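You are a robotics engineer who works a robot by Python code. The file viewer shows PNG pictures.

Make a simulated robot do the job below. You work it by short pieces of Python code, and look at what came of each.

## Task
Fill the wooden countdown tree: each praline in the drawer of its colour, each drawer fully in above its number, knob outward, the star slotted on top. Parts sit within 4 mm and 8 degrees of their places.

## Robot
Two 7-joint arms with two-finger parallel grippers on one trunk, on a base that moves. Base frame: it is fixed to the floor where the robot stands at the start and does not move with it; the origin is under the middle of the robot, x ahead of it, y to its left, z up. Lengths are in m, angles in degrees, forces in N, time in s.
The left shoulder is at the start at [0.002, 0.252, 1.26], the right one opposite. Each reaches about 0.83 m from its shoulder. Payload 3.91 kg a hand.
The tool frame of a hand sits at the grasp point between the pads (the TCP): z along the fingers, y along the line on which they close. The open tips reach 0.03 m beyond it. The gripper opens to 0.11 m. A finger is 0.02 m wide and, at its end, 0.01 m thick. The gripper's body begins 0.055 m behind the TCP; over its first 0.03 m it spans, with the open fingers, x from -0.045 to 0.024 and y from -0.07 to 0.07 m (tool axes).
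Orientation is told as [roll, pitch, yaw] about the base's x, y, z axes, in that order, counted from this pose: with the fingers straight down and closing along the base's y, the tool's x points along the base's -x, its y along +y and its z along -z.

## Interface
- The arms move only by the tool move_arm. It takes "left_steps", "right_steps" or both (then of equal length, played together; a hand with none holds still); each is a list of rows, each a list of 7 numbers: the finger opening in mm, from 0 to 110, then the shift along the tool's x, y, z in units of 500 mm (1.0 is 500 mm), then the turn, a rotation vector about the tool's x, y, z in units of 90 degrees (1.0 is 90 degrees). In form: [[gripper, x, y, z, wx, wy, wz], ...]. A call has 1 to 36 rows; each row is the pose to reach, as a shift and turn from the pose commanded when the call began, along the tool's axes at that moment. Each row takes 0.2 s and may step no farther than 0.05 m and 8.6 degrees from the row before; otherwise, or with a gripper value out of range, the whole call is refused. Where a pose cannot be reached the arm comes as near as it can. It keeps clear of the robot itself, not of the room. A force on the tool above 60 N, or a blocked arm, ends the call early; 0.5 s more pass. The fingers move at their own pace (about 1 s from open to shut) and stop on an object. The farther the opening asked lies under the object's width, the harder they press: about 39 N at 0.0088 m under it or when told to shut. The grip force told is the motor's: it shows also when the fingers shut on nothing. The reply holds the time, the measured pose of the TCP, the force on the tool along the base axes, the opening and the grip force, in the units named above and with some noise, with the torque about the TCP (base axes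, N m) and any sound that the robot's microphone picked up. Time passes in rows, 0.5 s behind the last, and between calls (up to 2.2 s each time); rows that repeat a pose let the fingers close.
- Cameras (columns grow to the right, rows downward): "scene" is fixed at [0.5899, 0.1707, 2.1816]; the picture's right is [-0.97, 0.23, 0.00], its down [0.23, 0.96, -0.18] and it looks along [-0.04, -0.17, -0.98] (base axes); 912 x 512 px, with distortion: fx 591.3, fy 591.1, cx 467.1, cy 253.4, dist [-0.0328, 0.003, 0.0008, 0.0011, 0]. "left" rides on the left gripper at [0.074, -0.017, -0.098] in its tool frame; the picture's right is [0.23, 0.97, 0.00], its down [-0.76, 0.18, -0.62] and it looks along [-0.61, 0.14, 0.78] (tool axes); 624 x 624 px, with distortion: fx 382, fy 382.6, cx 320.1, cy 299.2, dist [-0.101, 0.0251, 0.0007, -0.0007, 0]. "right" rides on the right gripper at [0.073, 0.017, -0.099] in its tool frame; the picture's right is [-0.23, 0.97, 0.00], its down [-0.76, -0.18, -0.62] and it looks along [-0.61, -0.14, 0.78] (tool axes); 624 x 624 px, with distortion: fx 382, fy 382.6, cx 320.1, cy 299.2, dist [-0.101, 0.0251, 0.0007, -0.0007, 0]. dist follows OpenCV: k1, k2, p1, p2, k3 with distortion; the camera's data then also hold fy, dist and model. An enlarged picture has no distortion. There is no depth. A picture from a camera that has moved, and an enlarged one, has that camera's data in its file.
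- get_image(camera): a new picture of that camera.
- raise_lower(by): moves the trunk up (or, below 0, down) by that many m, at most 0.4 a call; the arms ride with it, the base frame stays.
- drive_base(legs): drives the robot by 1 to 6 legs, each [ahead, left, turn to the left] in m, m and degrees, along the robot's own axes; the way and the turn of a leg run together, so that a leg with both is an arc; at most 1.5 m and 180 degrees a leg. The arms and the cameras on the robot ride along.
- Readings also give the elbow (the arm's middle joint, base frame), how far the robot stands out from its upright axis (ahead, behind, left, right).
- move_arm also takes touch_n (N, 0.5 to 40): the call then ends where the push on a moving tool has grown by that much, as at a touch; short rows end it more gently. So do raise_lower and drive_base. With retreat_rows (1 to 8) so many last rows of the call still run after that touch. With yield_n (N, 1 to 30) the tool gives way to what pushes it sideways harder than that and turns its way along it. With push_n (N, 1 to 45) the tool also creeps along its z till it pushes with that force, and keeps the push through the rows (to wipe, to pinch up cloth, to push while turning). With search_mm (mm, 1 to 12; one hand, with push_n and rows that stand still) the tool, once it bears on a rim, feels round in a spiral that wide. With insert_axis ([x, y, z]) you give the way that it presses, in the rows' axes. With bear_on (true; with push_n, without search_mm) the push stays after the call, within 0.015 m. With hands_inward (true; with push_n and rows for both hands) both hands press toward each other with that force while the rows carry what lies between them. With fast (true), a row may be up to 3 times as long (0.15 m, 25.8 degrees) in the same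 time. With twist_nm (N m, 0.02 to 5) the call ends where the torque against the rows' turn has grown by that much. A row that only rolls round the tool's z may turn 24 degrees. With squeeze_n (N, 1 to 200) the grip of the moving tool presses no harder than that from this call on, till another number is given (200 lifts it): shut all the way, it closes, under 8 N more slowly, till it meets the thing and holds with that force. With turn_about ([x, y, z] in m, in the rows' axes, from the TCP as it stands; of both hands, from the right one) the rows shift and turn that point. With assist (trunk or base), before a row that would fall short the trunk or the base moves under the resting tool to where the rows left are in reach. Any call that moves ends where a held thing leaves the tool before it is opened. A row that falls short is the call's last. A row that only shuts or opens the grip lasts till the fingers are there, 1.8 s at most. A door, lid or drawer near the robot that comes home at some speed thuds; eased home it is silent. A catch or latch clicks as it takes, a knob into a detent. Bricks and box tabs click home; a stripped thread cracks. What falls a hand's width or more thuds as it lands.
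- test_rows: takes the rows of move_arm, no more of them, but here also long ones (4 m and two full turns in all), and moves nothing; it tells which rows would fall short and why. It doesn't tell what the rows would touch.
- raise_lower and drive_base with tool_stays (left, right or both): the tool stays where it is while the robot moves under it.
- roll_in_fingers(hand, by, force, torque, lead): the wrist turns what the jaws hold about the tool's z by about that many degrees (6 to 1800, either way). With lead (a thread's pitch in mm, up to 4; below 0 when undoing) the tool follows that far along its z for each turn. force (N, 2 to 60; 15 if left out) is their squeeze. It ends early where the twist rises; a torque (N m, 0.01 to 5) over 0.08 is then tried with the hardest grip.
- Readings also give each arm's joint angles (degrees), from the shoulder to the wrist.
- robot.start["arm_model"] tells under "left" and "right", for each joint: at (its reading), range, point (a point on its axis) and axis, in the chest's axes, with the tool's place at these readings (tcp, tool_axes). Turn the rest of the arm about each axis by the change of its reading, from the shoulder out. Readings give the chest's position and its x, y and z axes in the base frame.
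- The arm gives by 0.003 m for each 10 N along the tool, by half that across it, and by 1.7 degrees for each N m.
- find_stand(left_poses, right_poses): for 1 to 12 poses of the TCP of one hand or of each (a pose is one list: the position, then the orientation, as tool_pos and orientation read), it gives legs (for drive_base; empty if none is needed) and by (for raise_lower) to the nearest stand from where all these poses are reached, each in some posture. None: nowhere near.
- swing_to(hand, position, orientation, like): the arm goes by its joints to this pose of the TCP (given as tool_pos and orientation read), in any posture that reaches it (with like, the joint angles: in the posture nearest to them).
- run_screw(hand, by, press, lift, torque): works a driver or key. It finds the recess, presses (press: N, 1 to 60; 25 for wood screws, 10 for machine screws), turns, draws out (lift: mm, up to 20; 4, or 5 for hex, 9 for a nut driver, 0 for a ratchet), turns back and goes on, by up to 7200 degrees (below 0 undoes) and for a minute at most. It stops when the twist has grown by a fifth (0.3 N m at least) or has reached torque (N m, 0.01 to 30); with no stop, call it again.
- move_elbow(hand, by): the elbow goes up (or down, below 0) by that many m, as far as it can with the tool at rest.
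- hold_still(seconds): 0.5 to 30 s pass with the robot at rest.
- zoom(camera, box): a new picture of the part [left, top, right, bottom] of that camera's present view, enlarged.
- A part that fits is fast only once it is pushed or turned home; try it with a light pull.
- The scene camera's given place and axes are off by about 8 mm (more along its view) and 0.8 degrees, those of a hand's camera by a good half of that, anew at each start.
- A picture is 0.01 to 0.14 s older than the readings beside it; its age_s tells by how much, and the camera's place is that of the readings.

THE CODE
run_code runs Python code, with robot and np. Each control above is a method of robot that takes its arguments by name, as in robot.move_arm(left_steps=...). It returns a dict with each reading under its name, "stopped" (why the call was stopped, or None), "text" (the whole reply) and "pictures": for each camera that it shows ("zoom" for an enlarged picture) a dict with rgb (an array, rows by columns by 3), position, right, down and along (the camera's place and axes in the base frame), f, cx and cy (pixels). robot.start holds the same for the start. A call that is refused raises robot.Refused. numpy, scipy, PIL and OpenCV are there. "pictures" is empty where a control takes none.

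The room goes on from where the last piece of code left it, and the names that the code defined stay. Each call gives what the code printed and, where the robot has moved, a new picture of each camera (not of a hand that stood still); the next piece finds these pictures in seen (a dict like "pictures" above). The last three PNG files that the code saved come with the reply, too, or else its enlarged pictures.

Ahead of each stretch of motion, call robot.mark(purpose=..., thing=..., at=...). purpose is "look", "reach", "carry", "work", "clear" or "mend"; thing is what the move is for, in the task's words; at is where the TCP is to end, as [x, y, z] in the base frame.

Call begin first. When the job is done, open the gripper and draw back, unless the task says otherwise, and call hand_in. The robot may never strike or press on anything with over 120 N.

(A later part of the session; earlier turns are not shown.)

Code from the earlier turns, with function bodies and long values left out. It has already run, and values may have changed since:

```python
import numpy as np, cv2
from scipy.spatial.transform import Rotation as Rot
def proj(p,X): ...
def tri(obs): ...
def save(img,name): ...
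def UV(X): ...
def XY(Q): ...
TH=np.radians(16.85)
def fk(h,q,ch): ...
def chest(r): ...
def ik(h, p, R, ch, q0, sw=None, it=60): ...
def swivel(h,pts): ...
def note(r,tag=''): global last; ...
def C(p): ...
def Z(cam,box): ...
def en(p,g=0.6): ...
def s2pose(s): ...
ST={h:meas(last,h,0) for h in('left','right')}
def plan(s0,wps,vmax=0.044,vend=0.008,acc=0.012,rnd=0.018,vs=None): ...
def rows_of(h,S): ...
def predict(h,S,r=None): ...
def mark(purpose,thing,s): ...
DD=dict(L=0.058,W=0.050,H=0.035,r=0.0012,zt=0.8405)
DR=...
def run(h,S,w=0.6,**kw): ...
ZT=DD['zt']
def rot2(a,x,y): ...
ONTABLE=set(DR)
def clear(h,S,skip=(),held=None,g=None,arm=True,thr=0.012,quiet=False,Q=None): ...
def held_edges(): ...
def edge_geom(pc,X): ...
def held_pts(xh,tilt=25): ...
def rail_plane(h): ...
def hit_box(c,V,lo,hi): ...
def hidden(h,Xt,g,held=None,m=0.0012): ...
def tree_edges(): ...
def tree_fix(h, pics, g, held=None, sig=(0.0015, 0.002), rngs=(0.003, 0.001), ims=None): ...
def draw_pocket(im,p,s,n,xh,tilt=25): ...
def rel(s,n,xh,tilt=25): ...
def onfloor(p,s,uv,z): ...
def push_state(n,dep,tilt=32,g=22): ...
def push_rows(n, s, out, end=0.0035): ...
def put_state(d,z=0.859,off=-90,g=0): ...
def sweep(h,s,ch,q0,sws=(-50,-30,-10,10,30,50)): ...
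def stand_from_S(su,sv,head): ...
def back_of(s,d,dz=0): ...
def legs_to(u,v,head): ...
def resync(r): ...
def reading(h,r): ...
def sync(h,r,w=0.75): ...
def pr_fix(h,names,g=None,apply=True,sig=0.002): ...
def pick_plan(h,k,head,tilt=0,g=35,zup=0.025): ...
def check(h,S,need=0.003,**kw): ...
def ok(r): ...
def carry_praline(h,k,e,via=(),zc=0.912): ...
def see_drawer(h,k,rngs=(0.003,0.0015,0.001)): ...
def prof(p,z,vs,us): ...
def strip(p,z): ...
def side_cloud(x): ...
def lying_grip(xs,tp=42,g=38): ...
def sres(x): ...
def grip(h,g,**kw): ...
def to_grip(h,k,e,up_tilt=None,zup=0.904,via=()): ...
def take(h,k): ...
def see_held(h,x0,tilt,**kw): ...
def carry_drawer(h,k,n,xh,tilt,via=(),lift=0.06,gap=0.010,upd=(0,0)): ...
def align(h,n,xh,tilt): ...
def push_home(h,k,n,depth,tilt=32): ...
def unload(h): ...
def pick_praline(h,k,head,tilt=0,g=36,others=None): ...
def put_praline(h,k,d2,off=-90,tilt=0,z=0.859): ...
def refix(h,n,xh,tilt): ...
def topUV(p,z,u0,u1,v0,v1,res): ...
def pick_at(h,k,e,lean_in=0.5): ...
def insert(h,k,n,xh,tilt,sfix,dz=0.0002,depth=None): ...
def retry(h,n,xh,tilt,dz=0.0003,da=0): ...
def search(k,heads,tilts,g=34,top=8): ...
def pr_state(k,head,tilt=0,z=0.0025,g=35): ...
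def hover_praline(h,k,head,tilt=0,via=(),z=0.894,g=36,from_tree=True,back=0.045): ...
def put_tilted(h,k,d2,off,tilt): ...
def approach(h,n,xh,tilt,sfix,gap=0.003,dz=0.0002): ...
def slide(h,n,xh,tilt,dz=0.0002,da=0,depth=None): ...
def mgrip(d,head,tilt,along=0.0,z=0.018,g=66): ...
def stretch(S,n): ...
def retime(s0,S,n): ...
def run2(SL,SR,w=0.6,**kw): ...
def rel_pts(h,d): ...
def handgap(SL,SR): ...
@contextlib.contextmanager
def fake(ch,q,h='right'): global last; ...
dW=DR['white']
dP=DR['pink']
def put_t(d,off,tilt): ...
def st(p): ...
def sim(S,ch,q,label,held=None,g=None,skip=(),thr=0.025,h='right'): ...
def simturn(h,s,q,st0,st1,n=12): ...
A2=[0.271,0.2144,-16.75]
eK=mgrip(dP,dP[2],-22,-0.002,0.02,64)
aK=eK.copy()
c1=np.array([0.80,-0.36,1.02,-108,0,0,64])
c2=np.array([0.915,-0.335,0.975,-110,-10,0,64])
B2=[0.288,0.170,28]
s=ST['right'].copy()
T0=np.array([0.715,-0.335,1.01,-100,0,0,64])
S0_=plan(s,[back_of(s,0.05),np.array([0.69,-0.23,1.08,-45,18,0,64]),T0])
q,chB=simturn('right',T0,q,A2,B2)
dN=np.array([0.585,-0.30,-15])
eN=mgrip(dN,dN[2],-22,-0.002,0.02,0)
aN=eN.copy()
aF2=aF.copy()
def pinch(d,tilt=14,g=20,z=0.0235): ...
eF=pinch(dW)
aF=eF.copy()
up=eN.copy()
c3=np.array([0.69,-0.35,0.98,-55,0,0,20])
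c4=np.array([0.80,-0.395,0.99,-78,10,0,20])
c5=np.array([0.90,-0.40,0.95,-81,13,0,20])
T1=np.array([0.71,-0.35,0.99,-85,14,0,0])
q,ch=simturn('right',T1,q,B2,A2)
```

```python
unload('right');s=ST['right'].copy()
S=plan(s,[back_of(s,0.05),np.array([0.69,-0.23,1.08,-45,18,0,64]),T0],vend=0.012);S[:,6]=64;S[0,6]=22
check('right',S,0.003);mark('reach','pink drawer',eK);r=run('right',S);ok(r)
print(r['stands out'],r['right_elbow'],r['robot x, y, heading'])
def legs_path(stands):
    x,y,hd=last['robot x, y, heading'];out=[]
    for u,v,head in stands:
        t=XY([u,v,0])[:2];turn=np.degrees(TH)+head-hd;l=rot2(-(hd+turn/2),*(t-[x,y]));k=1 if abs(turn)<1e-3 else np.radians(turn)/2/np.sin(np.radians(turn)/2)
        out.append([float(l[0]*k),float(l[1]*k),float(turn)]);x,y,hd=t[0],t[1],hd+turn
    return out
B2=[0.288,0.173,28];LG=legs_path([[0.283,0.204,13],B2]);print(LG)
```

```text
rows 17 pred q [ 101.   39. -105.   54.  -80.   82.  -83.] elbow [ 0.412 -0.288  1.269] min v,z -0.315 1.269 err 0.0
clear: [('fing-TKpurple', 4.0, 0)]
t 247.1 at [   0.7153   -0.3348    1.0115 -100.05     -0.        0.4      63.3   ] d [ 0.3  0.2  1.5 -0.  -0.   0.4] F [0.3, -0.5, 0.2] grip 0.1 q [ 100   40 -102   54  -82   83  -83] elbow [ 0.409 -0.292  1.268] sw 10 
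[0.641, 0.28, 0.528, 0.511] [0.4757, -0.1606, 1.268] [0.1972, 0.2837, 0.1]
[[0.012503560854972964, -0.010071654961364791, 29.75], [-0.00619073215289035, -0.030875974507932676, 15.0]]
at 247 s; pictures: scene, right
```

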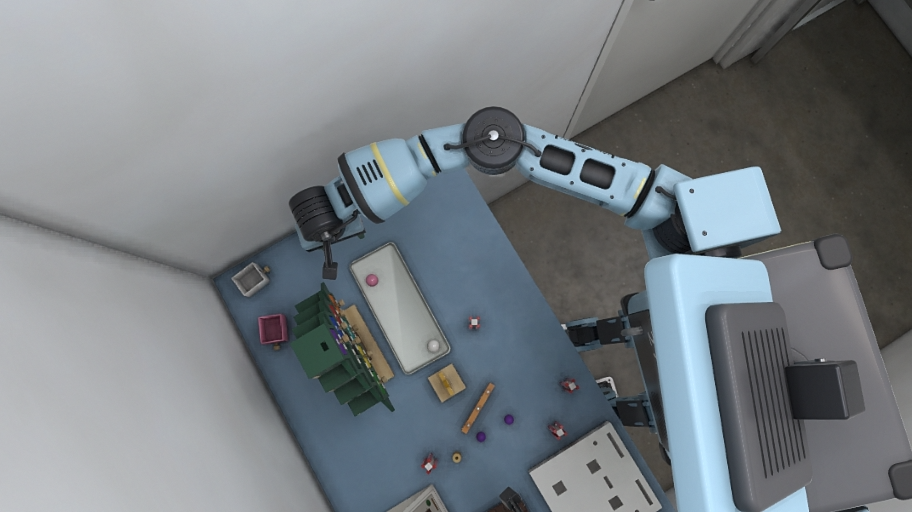

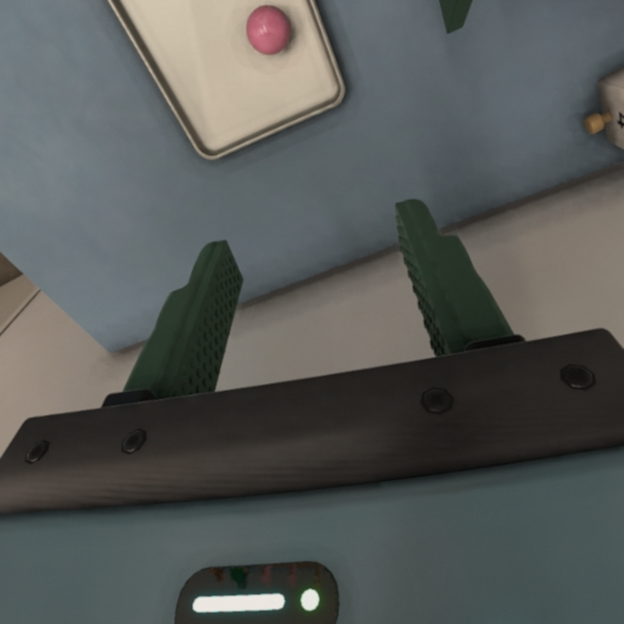

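```python
def drive(stands,**kw):
    r=note(robot.drive_base(legs=legs_path(stands),tool_stays='both',**kw),'drive');resync(r)
    bx,by,bh=r['robot x, y, heading'];print(r['stopped'],[k for k in r if 'short' in k],'base',UV([bx,by,0]).round(4)[:2],round(bh-np.degrees(TH),2),'t',r['time_s'])
    for h in('right','left'):
        pts=fk(h,r[h+'_joint angles'],chest(r))[2];print(h,ST[h].round(4),np.round(r[h+'_joint angles']),'elbow',UV(r[h+'_elbow']).round(3),'sh',UV(pts[1]).round(3),'sw',round(swivel(h,pts)))
    return r
mark('reach','pink drawer',eK)
r=drive([[0.283,0.204,13]]);print(r['text'][-400:])
```

```text
None [] base [0.2825 0.2024] 12.85 t 252.0
right [  0.7148  -0.3363   1.0103 -99.9877   0.03     0.4093  64.    ] [ 105.   98. -101.   96.  -92.   86.  -68.] elbow [ 0.406 -0.365  1.25 ] sh [ 0.345 -0.04   1.26 ] sw 2
left [ 0.6688  0.3404  1.031  80.4942 18.1096  0.203  62.    ] [101.  11. -97.  99. -95. 100. -25.] elbow [0.549 0.561 1.277] sh [0.233 0.451 1.26 ] sw 7
0.0633
right_grasp_force: 0.0
right_joint angles: [105.0, 97.5, -101.1, 96.0, -91.6, 86.1, -68.4]
right_elbow: [0.4947, -0.232, 1.2505]
trunk travel left (down, up): [-0.512, 0.002]
robot x, y, heading: [0.2117, 0.2756, 29.7]
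stands out: [0.455, 0.28, 0.342, 0.675]
chest position: [0.1999, 0.2707, 1.2624]
chest axes: [[0.8611, 0.4914, -0.1303], [-0.4957, 0.8685, -0.0001], [0.1131, 0.0647, 0.9915]]
at 252 s; pictures: scene
```

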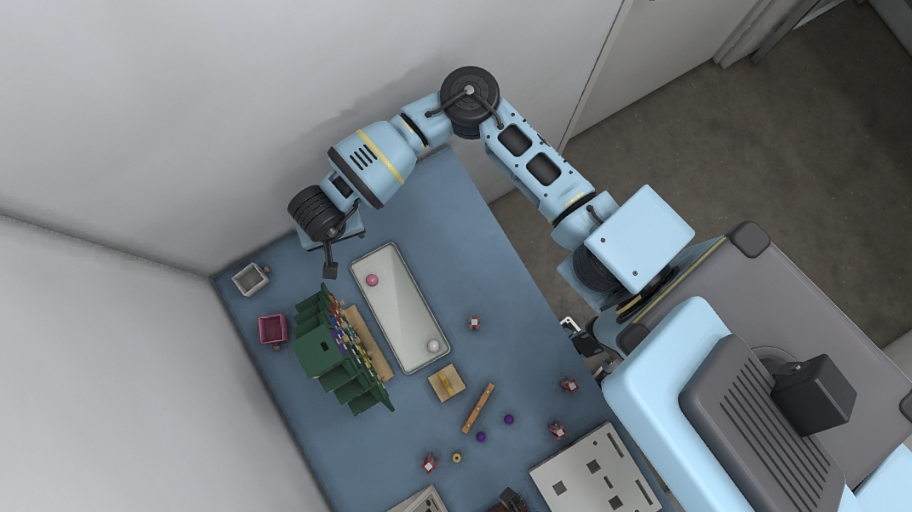

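```python
p=Z('scene',[530,215,790,400]);pc=C(p);im=en(p,0.6).copy()
for v in np.arange(-0.2,0.3,0.025):
    for u,col in((0.404,(255,0,0)),(0.38,(255,255,0)),(0.355,(0,255,0))):
        q=proj(pc,XY([u,v,0.848]))[0];cv2.circle(im,tuple(np.round(q).astype(int).tolist()),2,col,-1)
save(cv2.resize(im,None,fx=1.7,fy=1.7),'a.png');zbody=p
```

```text
at 252 s; pictures: a.png
```

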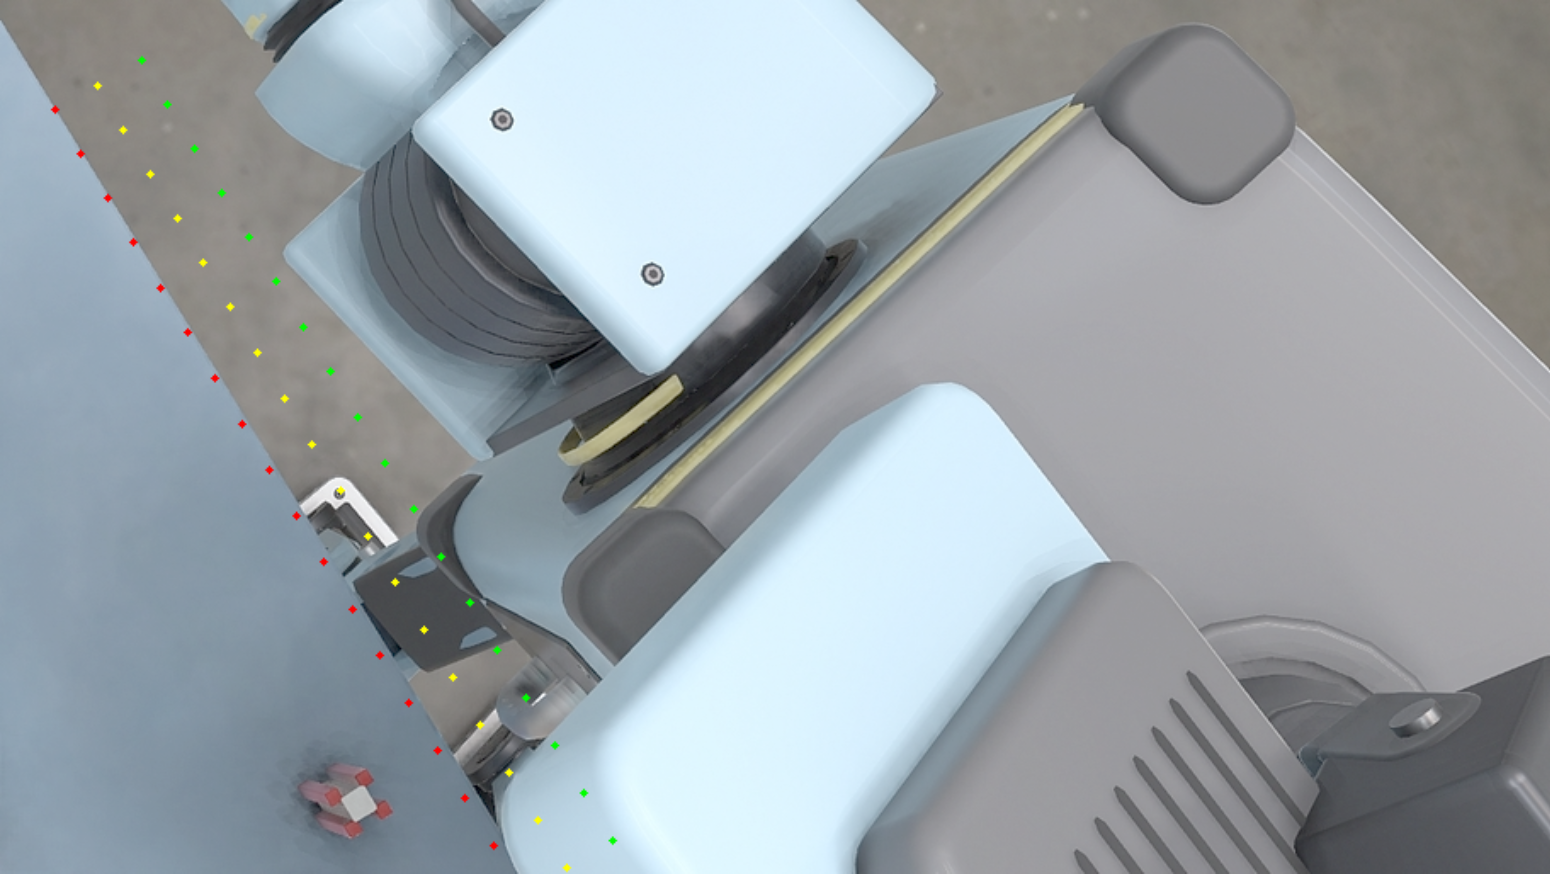

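```python
pA=C(Z('scene',[520,220,800,512]));pB=C(zbody)
def inrobot(p,x,y,hd):
    R=Rot.from_euler('z',-hd,degrees=True).as_matrix();q=dict(p);q['position']=R@(np.array(p['position'])-[x,y,0])
    for k in('right','down','along'):q[k]=R@np.array(p[k])
    return q
a=inrobot(pA,0.1972,0.2837,0.1);b=inrobot(pB,0.2117,0.2756,29.7)
for nm,ua,ub in(('slot R',(665,317),(420,568)),('slot L',(672,377),(480,638)),('plate front R',(617,317),(352,583)),('plate front L',(628,392),(428,670)),('plate rear L',(705,382),(512,637)),('torso corner',(694,258),(418,525)),('pad rear',(1362,100),(1205,115)),('handle',(700,352),(500,712))):
    X,e=tri([(a,np.array(ua)/1.8),(b,np.array(ub)/1.7)]);print(nm,X.round(3),e,'u at B2',round(0.288+X[0]*np.cos(np.radians(28))-X[1]*np.sin(np.radians(28)),3))
```

```text
slot R [ 0.026 -0.125  0.687] [0.6, 0.6] u at B2 0.37
slot L [ 0.027 -0.077  0.671] [1.5, 1.5] u at B2 0.348
plate front R [ 0.044 -0.136  0.601] [1.5, 1.5] u at B2 0.391
plate front L [ 0.046 -0.072  0.582] [0.6, 0.6] u at B2 0.362
plate rear L [ 0.021 -0.072  0.727] [2.7, 2.7] u at B2 0.34
torso corner [ 0.044 -0.16   0.88 ] [1.7, 1.7] u at B2 0.402
pad rear [-0.101 -0.142  1.403] [0.2, 0.2] u at B2 0.265
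handle [ 0.1   -0.099  1.04 ] [2.5, 2.5] u at B2 0.423
at 252 s; pictures: 625_zoom.png
```

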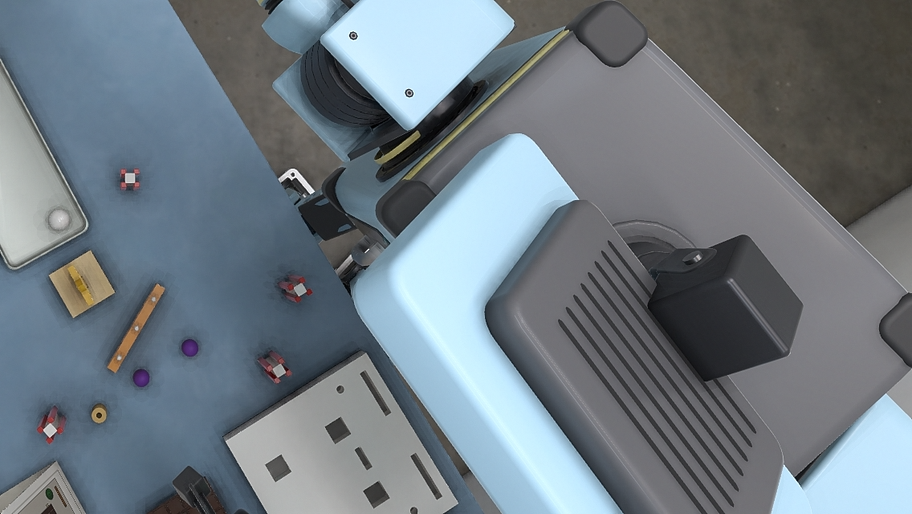

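```python
B2=[0.276,0.167,31]
r=drive([B2]);print(r['text'][-300:])
p=Z('scene',[500,235,700,380]);pc=C(p);im=en(p,0.6).copy()
for v in np.arange(-0.2,0.3,0.025):
    for u,col in((0.404,(255,0,0)),(0.39,(255,255,0))):
        q=proj(pc,XY([u,v,0.848]))[0];cv2.circle(im,tuple(np.round(q).astype(int).tolist()),2,col,-1)
save(im,'a.png')
```

```text
None [] base [0.2794 0.1687] 31.05 t 255.3
right [  0.7157  -0.3348   1.0094 -99.9389   0.1142   0.64    64.    ] [104. 127. -97. 109. -94.  89. -67.] elbow [ 0.408 -0.377  1.234] sh [ 0.413 -0.042  1.258] sw -2
left [ 0.6686  0.3417  1.031  80.6192 18.1973  0.2943 62.    ] [101.  -5. -97.  83. -98.  97. -43.] elbow [0.465 0.511 1.274] sh [0.152 0.389 1.258] sw 8
.8]
right_elbow: [0.5, -0.2423, 1.2344]
trunk travel left (down, up): [-0.511, 0.003]
robot x, y, heading: [0.2185, 0.2424, 47.9]
stands out: [0.463, 0.28, 0.311, 0.713]
chest position: [0.2067, 0.2333, 1.2604]
chest axes: [[0.6632, 0.7364, -0.1333], [-0.7431, 0.6692, 0.0], [0.0892, 0.0991, 0.9911]]
at 255 s; pictures: scene, a.png
```

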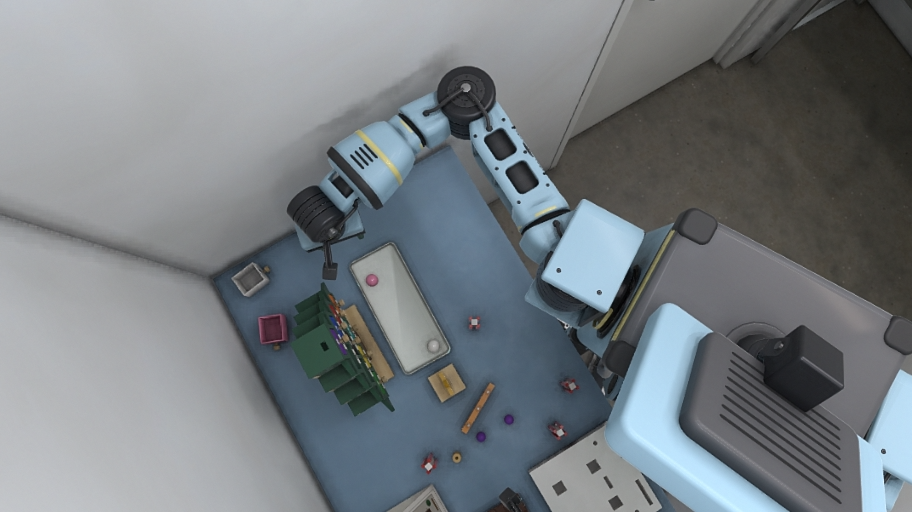

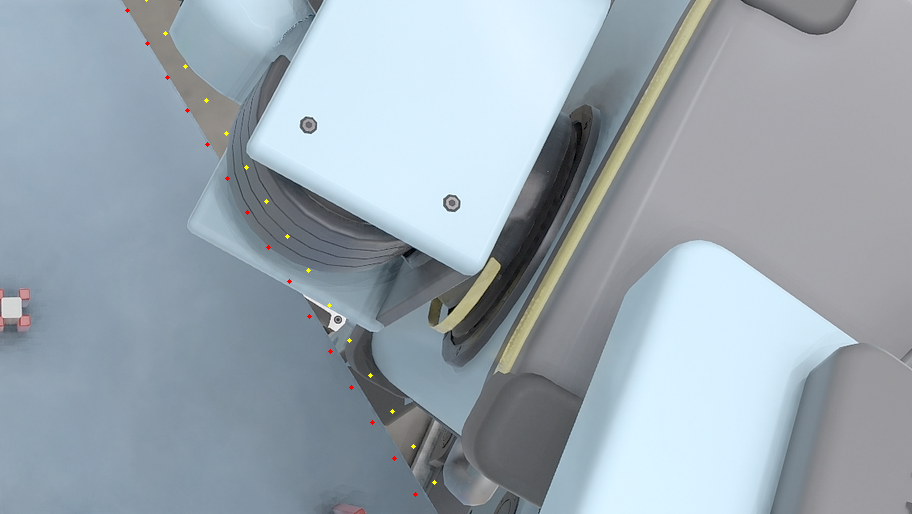

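```python
dP=DR['pink'];eK=mgrip(dP,dP[2],-22,-0.002,0.02,64);aK=eK.copy();aK[2]=0.908;aK[1]-=0.006;aK[0]-=0.002
c1=np.array([0.80,-0.36,1.015,-108,0,0,64]);c2=np.array([0.915,-0.335,0.97,-110,-11,0,64])
S=plan(ST['right'],[c1,c2,aK],rnd=0.025,vmax=0.036);S[:,6]=64
print(clear('right',S,thr=0.035,skip=('table',)))
ch=chest(last);Q=predict('right',S)
for sw in(-40,-20,0,20):
    QQ=[ik('right',*s2pose(s),ch,q,sw)[0] for s,q in zip(S,Q)];print(sw,end=' ');clear('right',S,Q=QQ,skip=('table','Dpink','Kpink'),thr=0.01)
print(robot.test_rows(right_steps=rows_of('right',np.vstack([S,plan(aK,[eK],vmax=0.014)])))['text'])
```

```text
rows 10 pred q [  92.   80. -123.   44.  -37.   63.  -92.] elbow [ 0.65  -0.276  1.234] min v,z -0.375 1.234 err 0.0
clear: [('fing-Dpink', 21.1, 9), ('body-row0', 24.4, 8), ('fore-wallR', 26.6, 0), ('upper-wallR', 26.6, 0), ('fing-row0', 30.8, 7)]
0.021057281107146206
rows 10 pred q [  92.   80. -123.   44.  -37.   63.  -92.] elbow [ 0.65  -0.276  1.234] min v,z -0.375 1.234 err 0.0
-40 clear: [('fore-wallR', 11.2, 6), ('fore-wing21', 21.4, 9), ('fore-wing22', 22.1, 9), ('fore-wing20', 23.4, 9), ('fore-row1', 25.5, 9), ('fore-wing23', 26.0, 9), ('fore-wing30', 28.6, 9)]
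-20 clear: [('fore-wallR', 7.6, 6)]
0 clear: [('fore-wallR', 25.3, 6), ('upper-wallR', 26.2, 0)]
20 clear: []
every row is in reach
at 255 s; pictures: scene
```

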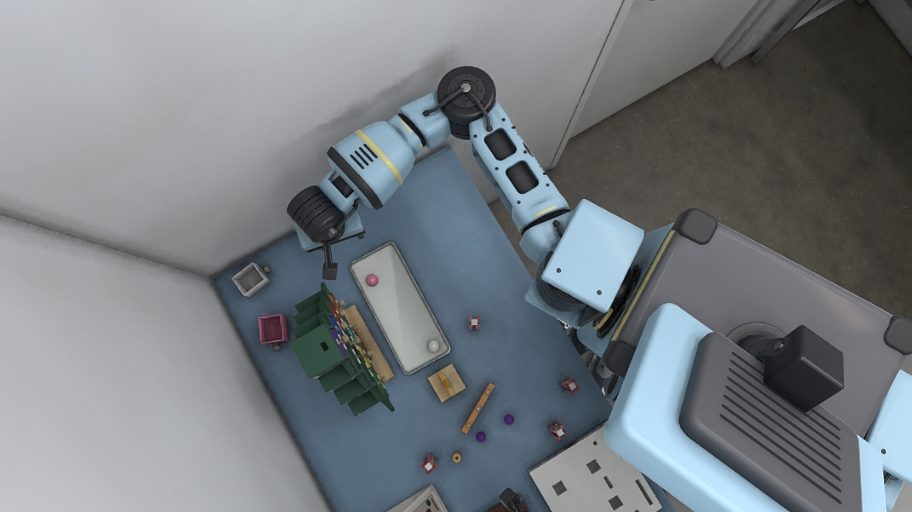

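```python
mark('reach','pink drawer',eK);r=run('right',S);ok(r)
d2=see_drawer('right','pink',rngs=(0.005,0.002,0.001))
```

```text
t 257.6 at [   0.951    -0.2782    0.9106 -110.5002  -22.0005   -0.3709   63.3   ] d [ 0.   1.5  2.6 -0.1 -0.  -0.4] F [-0.1, -0.4, -0.5] grip 0.0 q [  88   80 -116   44  -40   64  -91] elbow [ 0.649 -0.277  1.233] sw 33 
pink [   0.952    -0.2753 -110.557 ] n 64 med|r| 0.23
  shift [-0.3  0.3 -0.1]
at 258 s; pictures: scene, right, a.png
```

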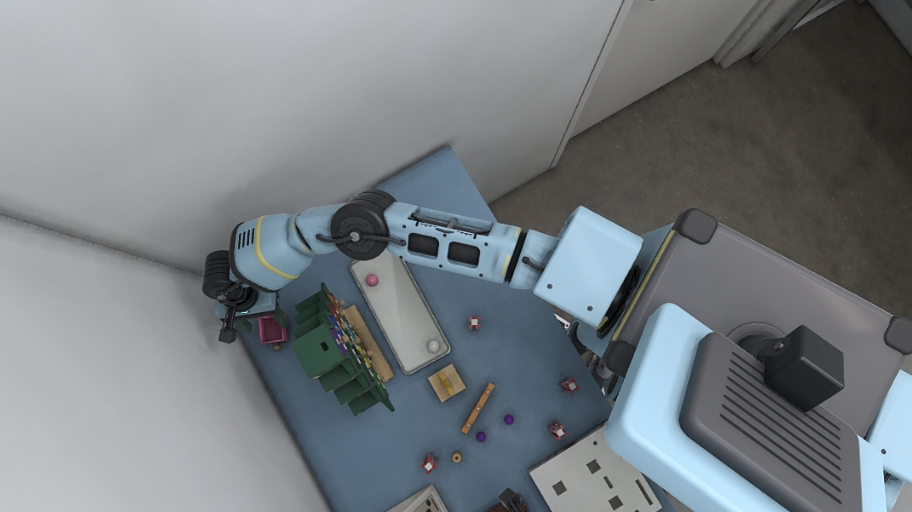

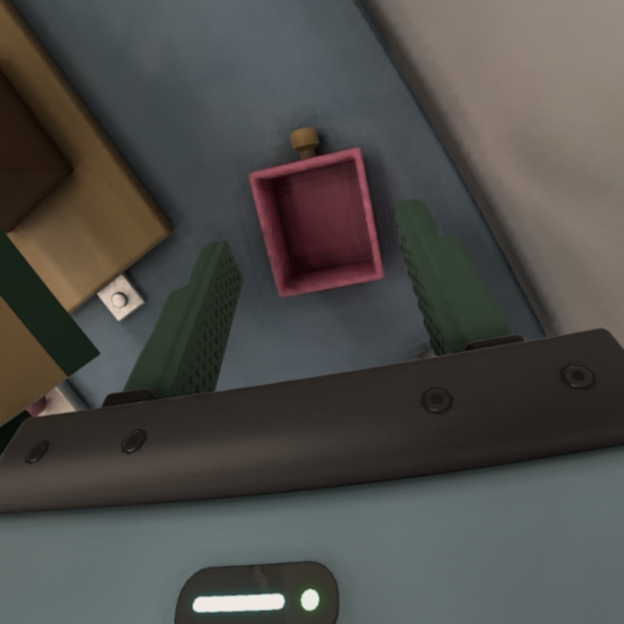

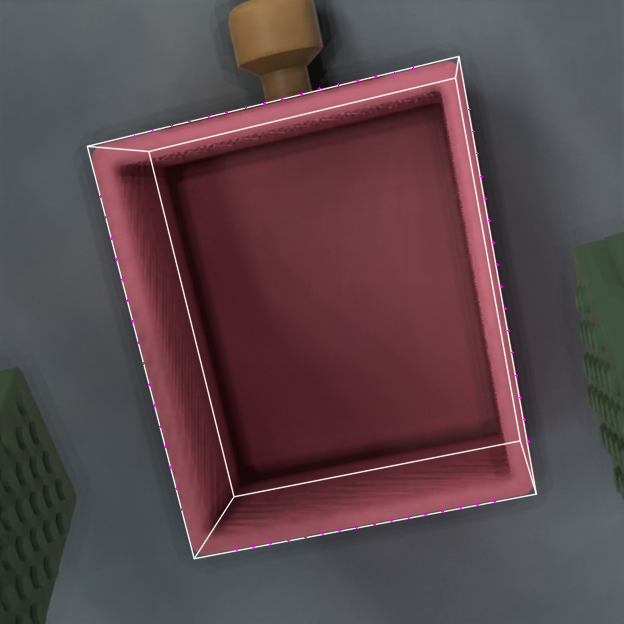

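```python
DR['pink']=d2.copy();dP=d2;eK=mgrip(dP,dP[2],-22,-0.002,0.02,64)
S=plan(ST['right'],[eK],vmax=0.014,vend=0.005);S[:,6]=64;check('right',S,0.004);r=run('right',S,w=0.3);ok(r)
take('right','pink');HP=rel_pts('right',dP);s=ST['right'].copy()
dN=np.array([0.585,-0.295,-15]);eN=mgrip(dN,dN[2],-22,-0.002,0.02,0);eN[2]=s[2]+0.001;aN=eN.copy();aN[2]=0.90
up=s.copy();up[2]=0.92;up[1]-=0.008
c2b=np.array([0.915,-0.335,0.98,-108,-9,0,0]);c1b=np.array([0.80,-0.36,1.015,-95,0,0,0])
S=plan(s,[up,c2b,c1b,np.array([0.67,-0.31,0.97,-50,-12,0,0]),aN,eN],rnd=0.022,vend=0.004,acc=0.01,vs=[0.03,0.036,0.04,0.044,0.044,0.012]);S[:,6]=0
print(len(S),clear('right',S,held=HP,g=49.3,thr=0.03,skip=('table',)));print(robot.test_rows(right_steps=rows_of('right',S))['text'])
```

```text
rows 4 pred q [  78.   75. -116.   38.  -30.   60.  -96.] elbow [ 0.663 -0.259  1.209] min v,z -0.273 1.209 err 0.0
clear: [('fing-Dpink', 6.9, 1), ('fore-wing30', 26.4, 3), ('fore-wing22', 28.0, 3), ('fore-wing23', 28.1, 3), ('fore-wing21', 29.6, 3), ('fore-row2', 29.9, 3)]
t 258.8 at [   0.9533   -0.2723    0.8684 -110.5249  -22.0001    0.1854   63.3   ] d [ 0.6  1.1  0.3  0.  -0.   0.2] F [-0.5, 0.2, 0.6] grip 0.1 q [  78   75 -114   38  -31   60  -96] elbow [ 0.665 -0.261  1.206] sw 41 
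t 260.2 at [   0.9532   -0.2723    0.8684 -110.5249  -22.0001    0.1854   48.9   ] d [0.3 0.7 0.8 0.  0.  0.1] F [0.1, -0.5, 0.2] grip 22.9 q [  78   75 -114   38  -31   60  -96] elbow [ 0.665 -0.261  1.206] sw 41 {'left_mean force': [-0.05, 0.12, -0.08], 'right_mean force': [0.07, -0.44, 0.2]}
rows 22 pred q [ 106.  129. -126.  111.  -95.   84. -150.] elbow [ 0.393 -0.372  1.211] min v,z -0.374 1.211 err 0.0
clear: [('held-rimF', 11.0, 20), ('held-rimR', 21.0, 20), ('body-row0', 26.5, 0), ('fore-wallR', 28.0, 10), ('upper-wallR', 28.0, 10), ('held-wing01', 29.3, 8)]
22 0.011019269512690881
every row is in reach
at 260 s; pictures: scene, right
```

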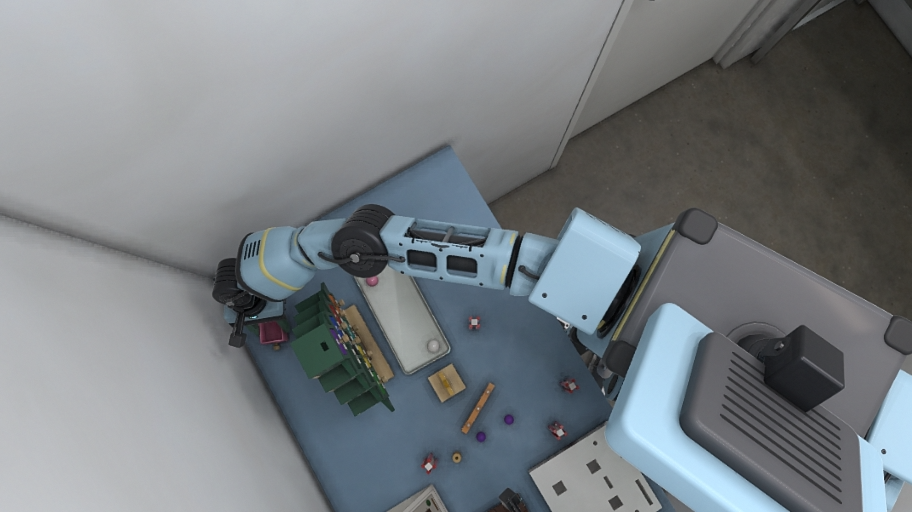

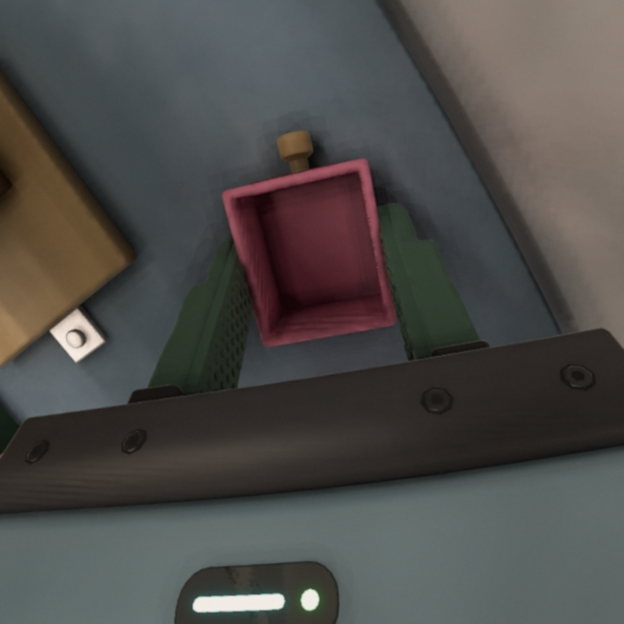

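```python
dN=np.array([0.578,-0.297,-15]);eN=mgrip(dN,dN[2],-22,-0.002,0.02,0);eN[2]=s[2];aN=eN.copy();aN[2]=0.91;bN=eN.copy();bN[2]+=0.008
S=plan(s,[up,c2b,c1b,np.array([0.67,-0.31,0.97,-50,-12,0,0]),aN,bN],rnd=0.022,vend=0.006,acc=0.01,vs=[0.03,0.036,0.04,0.044,0.044,0.02]);S[:,6]=0
check('right',S,0.01,held=HP,g=49.3,skip=('table',));mark('carry','pink drawer',eN);r=run('right',S,w=0.8);ok(r)
gap=ST['right'][2]-eN[2];print('gap',gap)
S=plan(ST['right'],[eN],vmax=0.004,vend=0.003);S[:,6]=0;r=run('right',S,w=0.3,touch_n=3)
```

```text
rows 21 pred q [ 106.  131. -125.  112.  -95.   85. -151.] elbow [ 0.383 -0.372  1.213] min v,z -0.374 1.213 err 0.0
clear: [('fore-wallR', 28.0, 11), ('upper-wallR', 28.0, 11)]
t 264.9 at [  0.5773  -0.2987   0.876  -14.8873 -21.9      0.0928  48.9   ] d [ 1.2 -2.2  0.6  0.1  0.1  0.1] F [0.9, -0.5, -0.6] grip 22.7 q [ 107  132 -125  112  -96   86 -151] elbow [ 0.377 -0.37   1.209] sw 12 
gap 0.0069859525464606165
t 265.8 at [  0.5774  -0.2968   0.8706 -14.8873 -21.9      0.0928  48.9   ] d [ 1.3 -0.4  3.2  0.1  0.1  0.1] F [0.2, 0.3, 0.2] grip 23.1 q [ 108  132 -126  112  -96   85 -151] elbow [ 0.38  -0.369  1.206] sw 13
at 266 s; pictures: scene, right
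```

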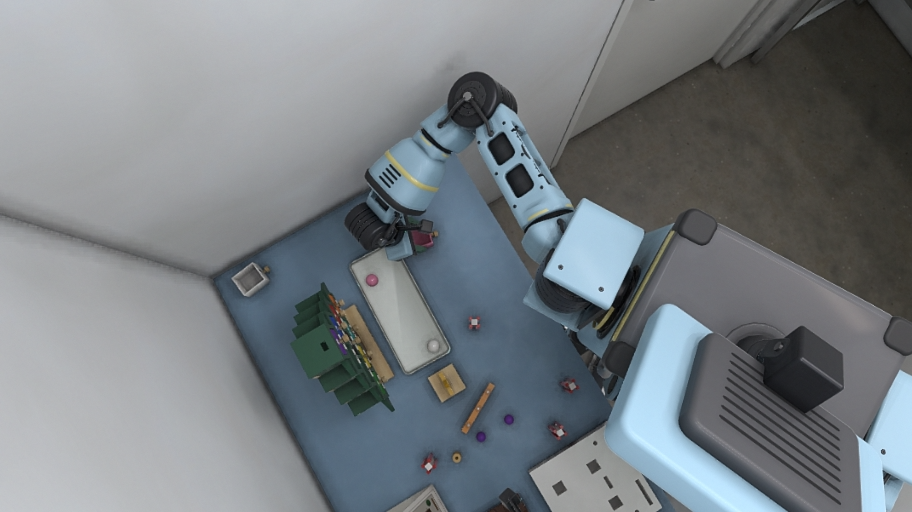

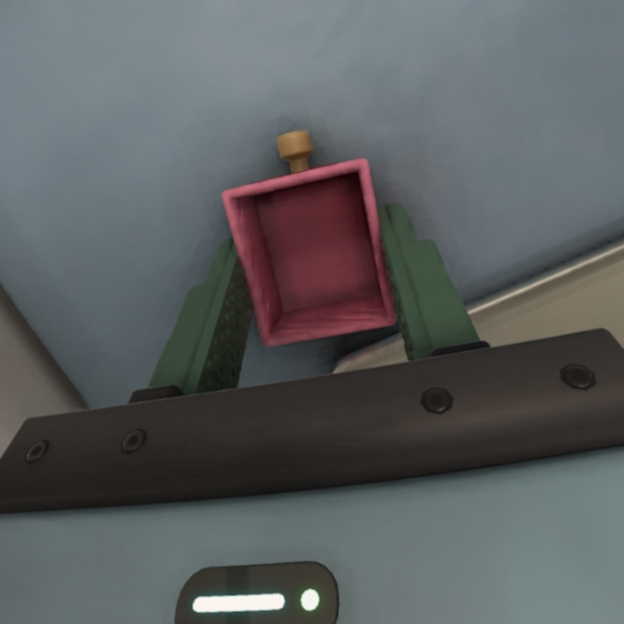

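```python
s=ST['right'].copy();e=s.copy();e[2]-=0.0022
r=run('right',e[None],w=0.3,touch_n=3)
mark('clear','pink drawer',ST['right']);r=grip('right',60);ok(r)
DR['pink']=np.array([0.579,-0.2975,-15]);ONTABLE.add('pink');DR['pink']=see_drawer('right','pink')
dW=DR['white'];eF=pinch(dW);aF=eF.copy();aF[2]=0.903;s=ST['right'].copy();up=s.copy();up[2]=0.925
c3=np.array([0.69,-0.35,0.975,-55,0,0,20]);c4=np.array([0.80,-0.39,0.985,-78,10,0,20]);c5=np.array([0.895,-0.40,0.945,-81,13,0,20])
S=plan(s,[up,c3,c4,c5,aF],rnd=0.022,vmax=0.04);S[:,6]=20;S[:5,6]=60
print(len(S),clear('right',S,thr=0.03,skip=('table',)));print(robot.test_rows(right_steps=rows_of('right',np.vstack([S,plan(aF,[eF],vmax=0.012)])))['text'])
```

```text
t 266.3 at [  0.5768  -0.2963   0.8681 -14.8873 -21.9      0.0928  48.9   ] d [0.6 0.1 2.7 0.1 0.1 0.1] F [0.5, 0.5, -0.5] grip 22.6 q [ 108  132 -126  111  -97   85 -151] elbow [ 0.381 -0.371  1.204] sw 13 
t 266.9 at [  0.5769  -0.2964   0.8681 -14.8873 -21.9      0.0928  60.3   ] d [0.6 0.  2.4 0.  0.  0. ] F [-0.1, 0.1, 0.7] grip 0.1 q [ 108  132 -126  111  -97   85 -151] elbow [ 0.381 -0.371  1.204] sw 13 {'left_mean force': [-0.17, 0.2, -0.03], 'right_mean force': [0.03, 0.19, 0.15]}
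pink [  0.5791  -0.297  -14.9138] n 64 med|r| 0.07
  shift [0.1 0.5 0.1]
rows 17 pred q [ 103.   83. -131.   51.  -80.   60.  -99.] elbow [ 0.638 -0.289  1.243] min v,z -0.373 1.21 err 0.0
clear: [('fing-Dpink', 4.9, 0), ('fing-Dwhite', 16.3, 16), ('cam-row1', 26.1, 13), ('fore-wallR', 28.8, 9), ('upper-wallR', 28.8, 9)]
17 0.004856476613757517
every row is in reach
at 267 s; pictures: scene, right, a.png
```

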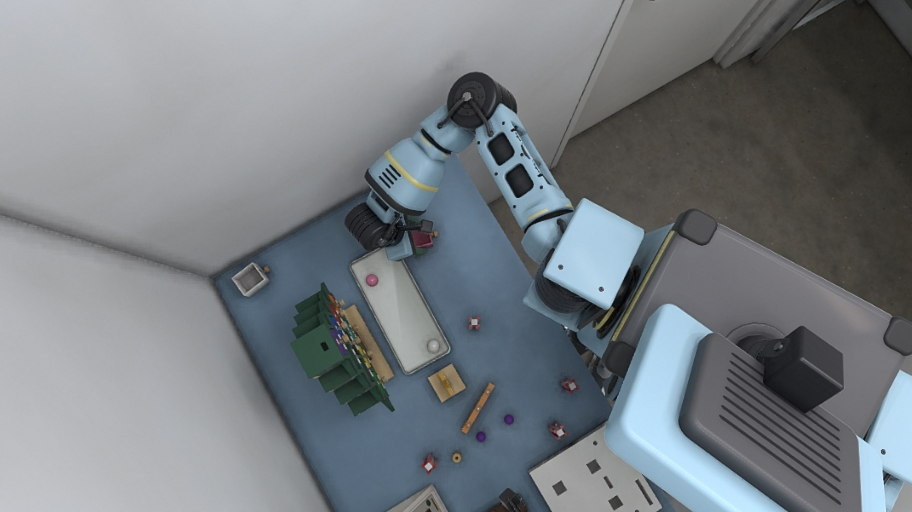

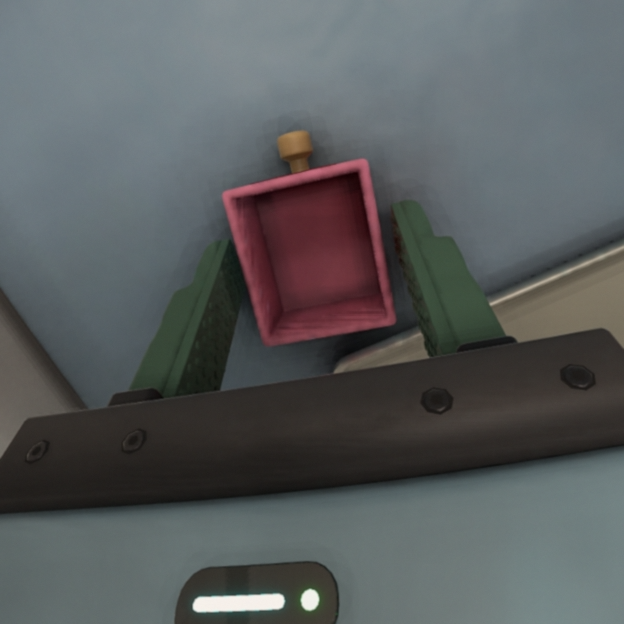

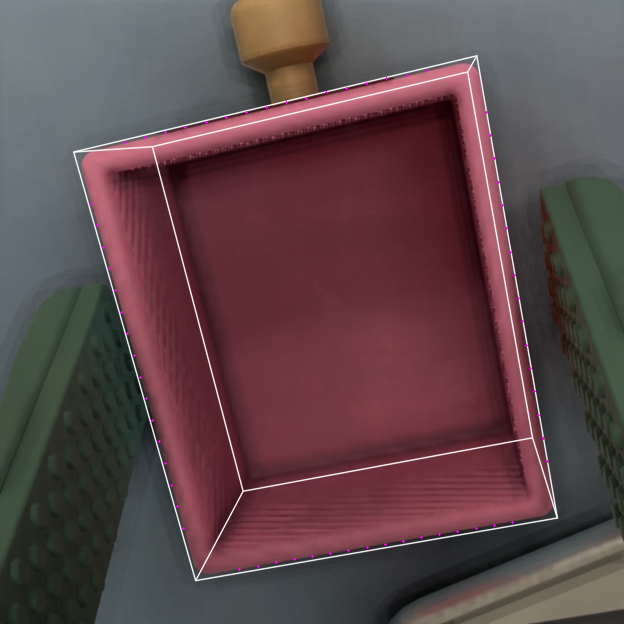

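```python
mark('reach','white drawer',eF);r=run('right',S);ok(r)
d2=see_drawer('right','white',rngs=(0.005,0.002,0.001))
```

```text
t 270.8 at [  0.92    -0.4045   0.9033 -81.35    14.1      0.      19.9   ] d [-0.3 -0.5  0.3 -0.   0.1  0. ] F [0.0, -0.3, 0.1] grip 0.0 q [  99   84 -126   52  -82   61  -98] elbow [ 0.636 -0.291  1.243] sw 32 
white [ 0.9473 -0.3976  8.7936] n 91 med|r| 0.13
  shift [0.3 0.3 0.1]
at 271 s; pictures: scene, right, a.png
```

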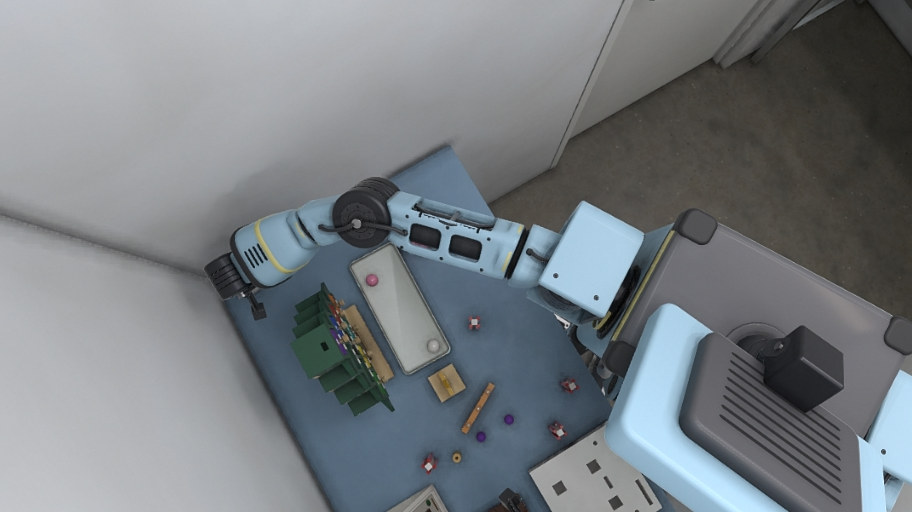

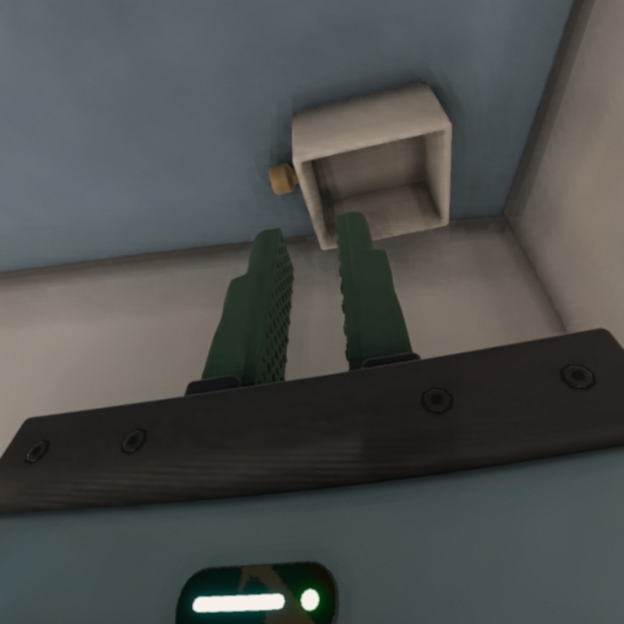

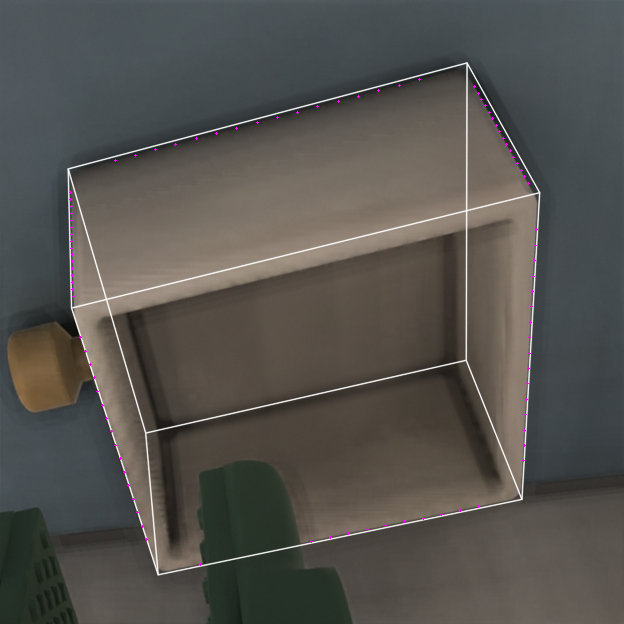

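```python
DR['white']=d2.copy();dW=d2;eF=pinch(dW)
S=plan(ST['right'],[eF],vmax=0.011,vend=0.004);S[:,6]=20;check('right',S,0.002,skip=('Dwhite',));r=run('right',S,w=0.3);ok(r)
r=grip('right',0,squeeze_n=22);ok(r);print(r['right_grip_width'],r['right_grasp_force'])
ONTABLE.discard('white');HP=rel_pts('right',dW);s=ST['right'].copy();zpick=s[2]
up=s.copy();up[2]=0.91;T1=np.array([0.70,-0.335,0.985,-90,14,0,0])
S=plan(s,[up,np.array([0.89,-0.398,0.95,-81,13,0,0]),np.array([0.79,-0.385,0.985,-81,11,0,0]),T1],rnd=0.022,vmax=0.036,vend=0.01);S[:,6]=0
print(len(S),clear('right',S,held=HP,g=3.2,thr=0.03,skip=('table',)));print(robot.test_rows(right_steps=rows_of('right',S))['text'])
```

```text
rows 3 pred q [  91.   79. -128.   46.  -73.   55. -101.] elbow [ 0.651 -0.275  1.23 ] min v,z -0.285 1.23 err 0.0
clear: [('fing-Kwhite', 3.2, 2)]
t 271.8 at [  0.9211  -0.4052   0.8725 -81.35    14.1      0.      19.9   ] d [ 0.6 -1.4  0.9 -0.1  0.1  0. ] F [0.0, -0.8, 0.7] grip 0.1 q [  91   80 -127   46  -74   55 -100] elbow [ 0.651 -0.275  1.23 ] sw 41 
t 272.7 at [  0.921   -0.4053   0.8724 -81.35    14.2      0.       1.6   ] d [ 0.5 -1.1  1.  -0.1  0.2 -0. ] F [1.2, 0.2, 0.3] grip 39.2 q [  91   80 -127   46  -74   55 -100] elbow [ 0.651 -0.275  1.23 ] sw 41 {'left_mean force': [-0.09, -0.19, 0.16], 'right_mean force': [-0.01, 0.32, 0.24]}
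0.0016 39.2
rows 10 pred q [ 111.  128. -106.  119. -113.   94.  -68.] elbow [ 0.405 -0.372  1.208] min v,z -0.373 1.208 err 0.0
clear: [('cam-wing22', 20.8, 6), ('cam-wing23', 22.8, 6), ('cam-row1', 24.4, 3), ('held-wing00', 26.4, 7), ('cam-wing21', 26.5, 6), ('cam-wing30', 26.9, 6), ('cam-row2', 28.8, 7), ('held-wing01', 28.9, 7), ('fore-wallR', 29.3, 8), ('upper-wallR', 29.3, 8), ('body-wallR', 29.9, 0)]
10 0.020765864274646637
every row is in reach
at 273 s; pictures: scene, right
```

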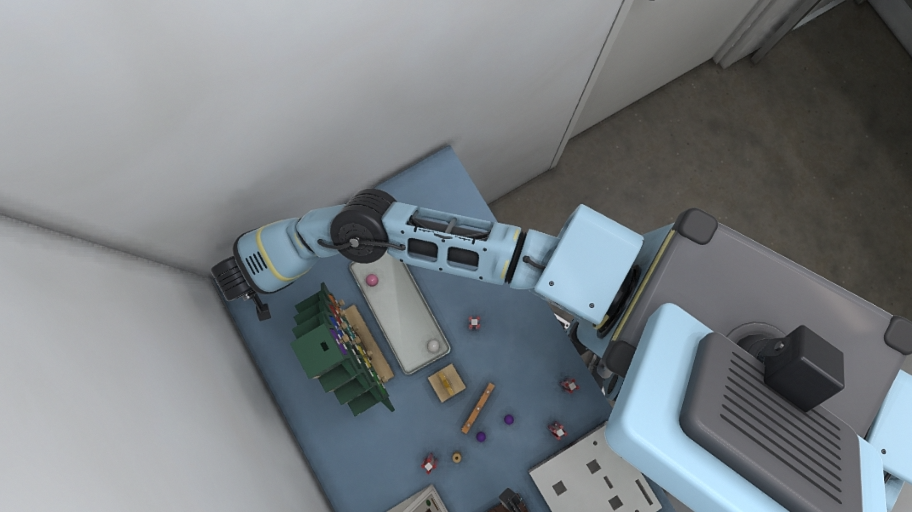

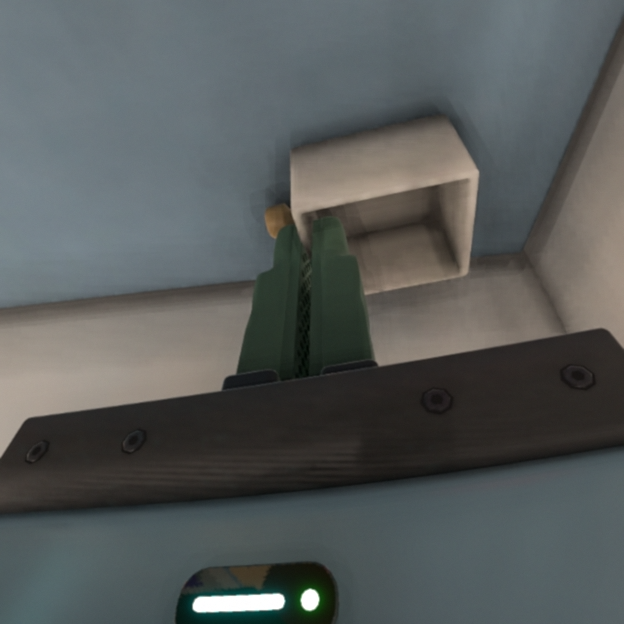

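```python
mark('carry','white drawer',np.array([0.56,-0.2,zpick,-100,14,0,0]));r=run('right',S);ok(r);print(r['right_grip_width'])
```

```text
t 275.1 at [  0.7008  -0.3342   0.9873 -89.7221  13.9002  -0.2912   2.2   ] d [ 0.8  0.8  2.3  0.3 -0.1 -0.3] F [-0.2, 0.6, 0.1] grip 23.4 q [ 102  127 -102  119 -109   90  -66] elbow [ 0.412 -0.375  1.235] sw 2 
0.0022
at 275 s; pictures: scene, right
```

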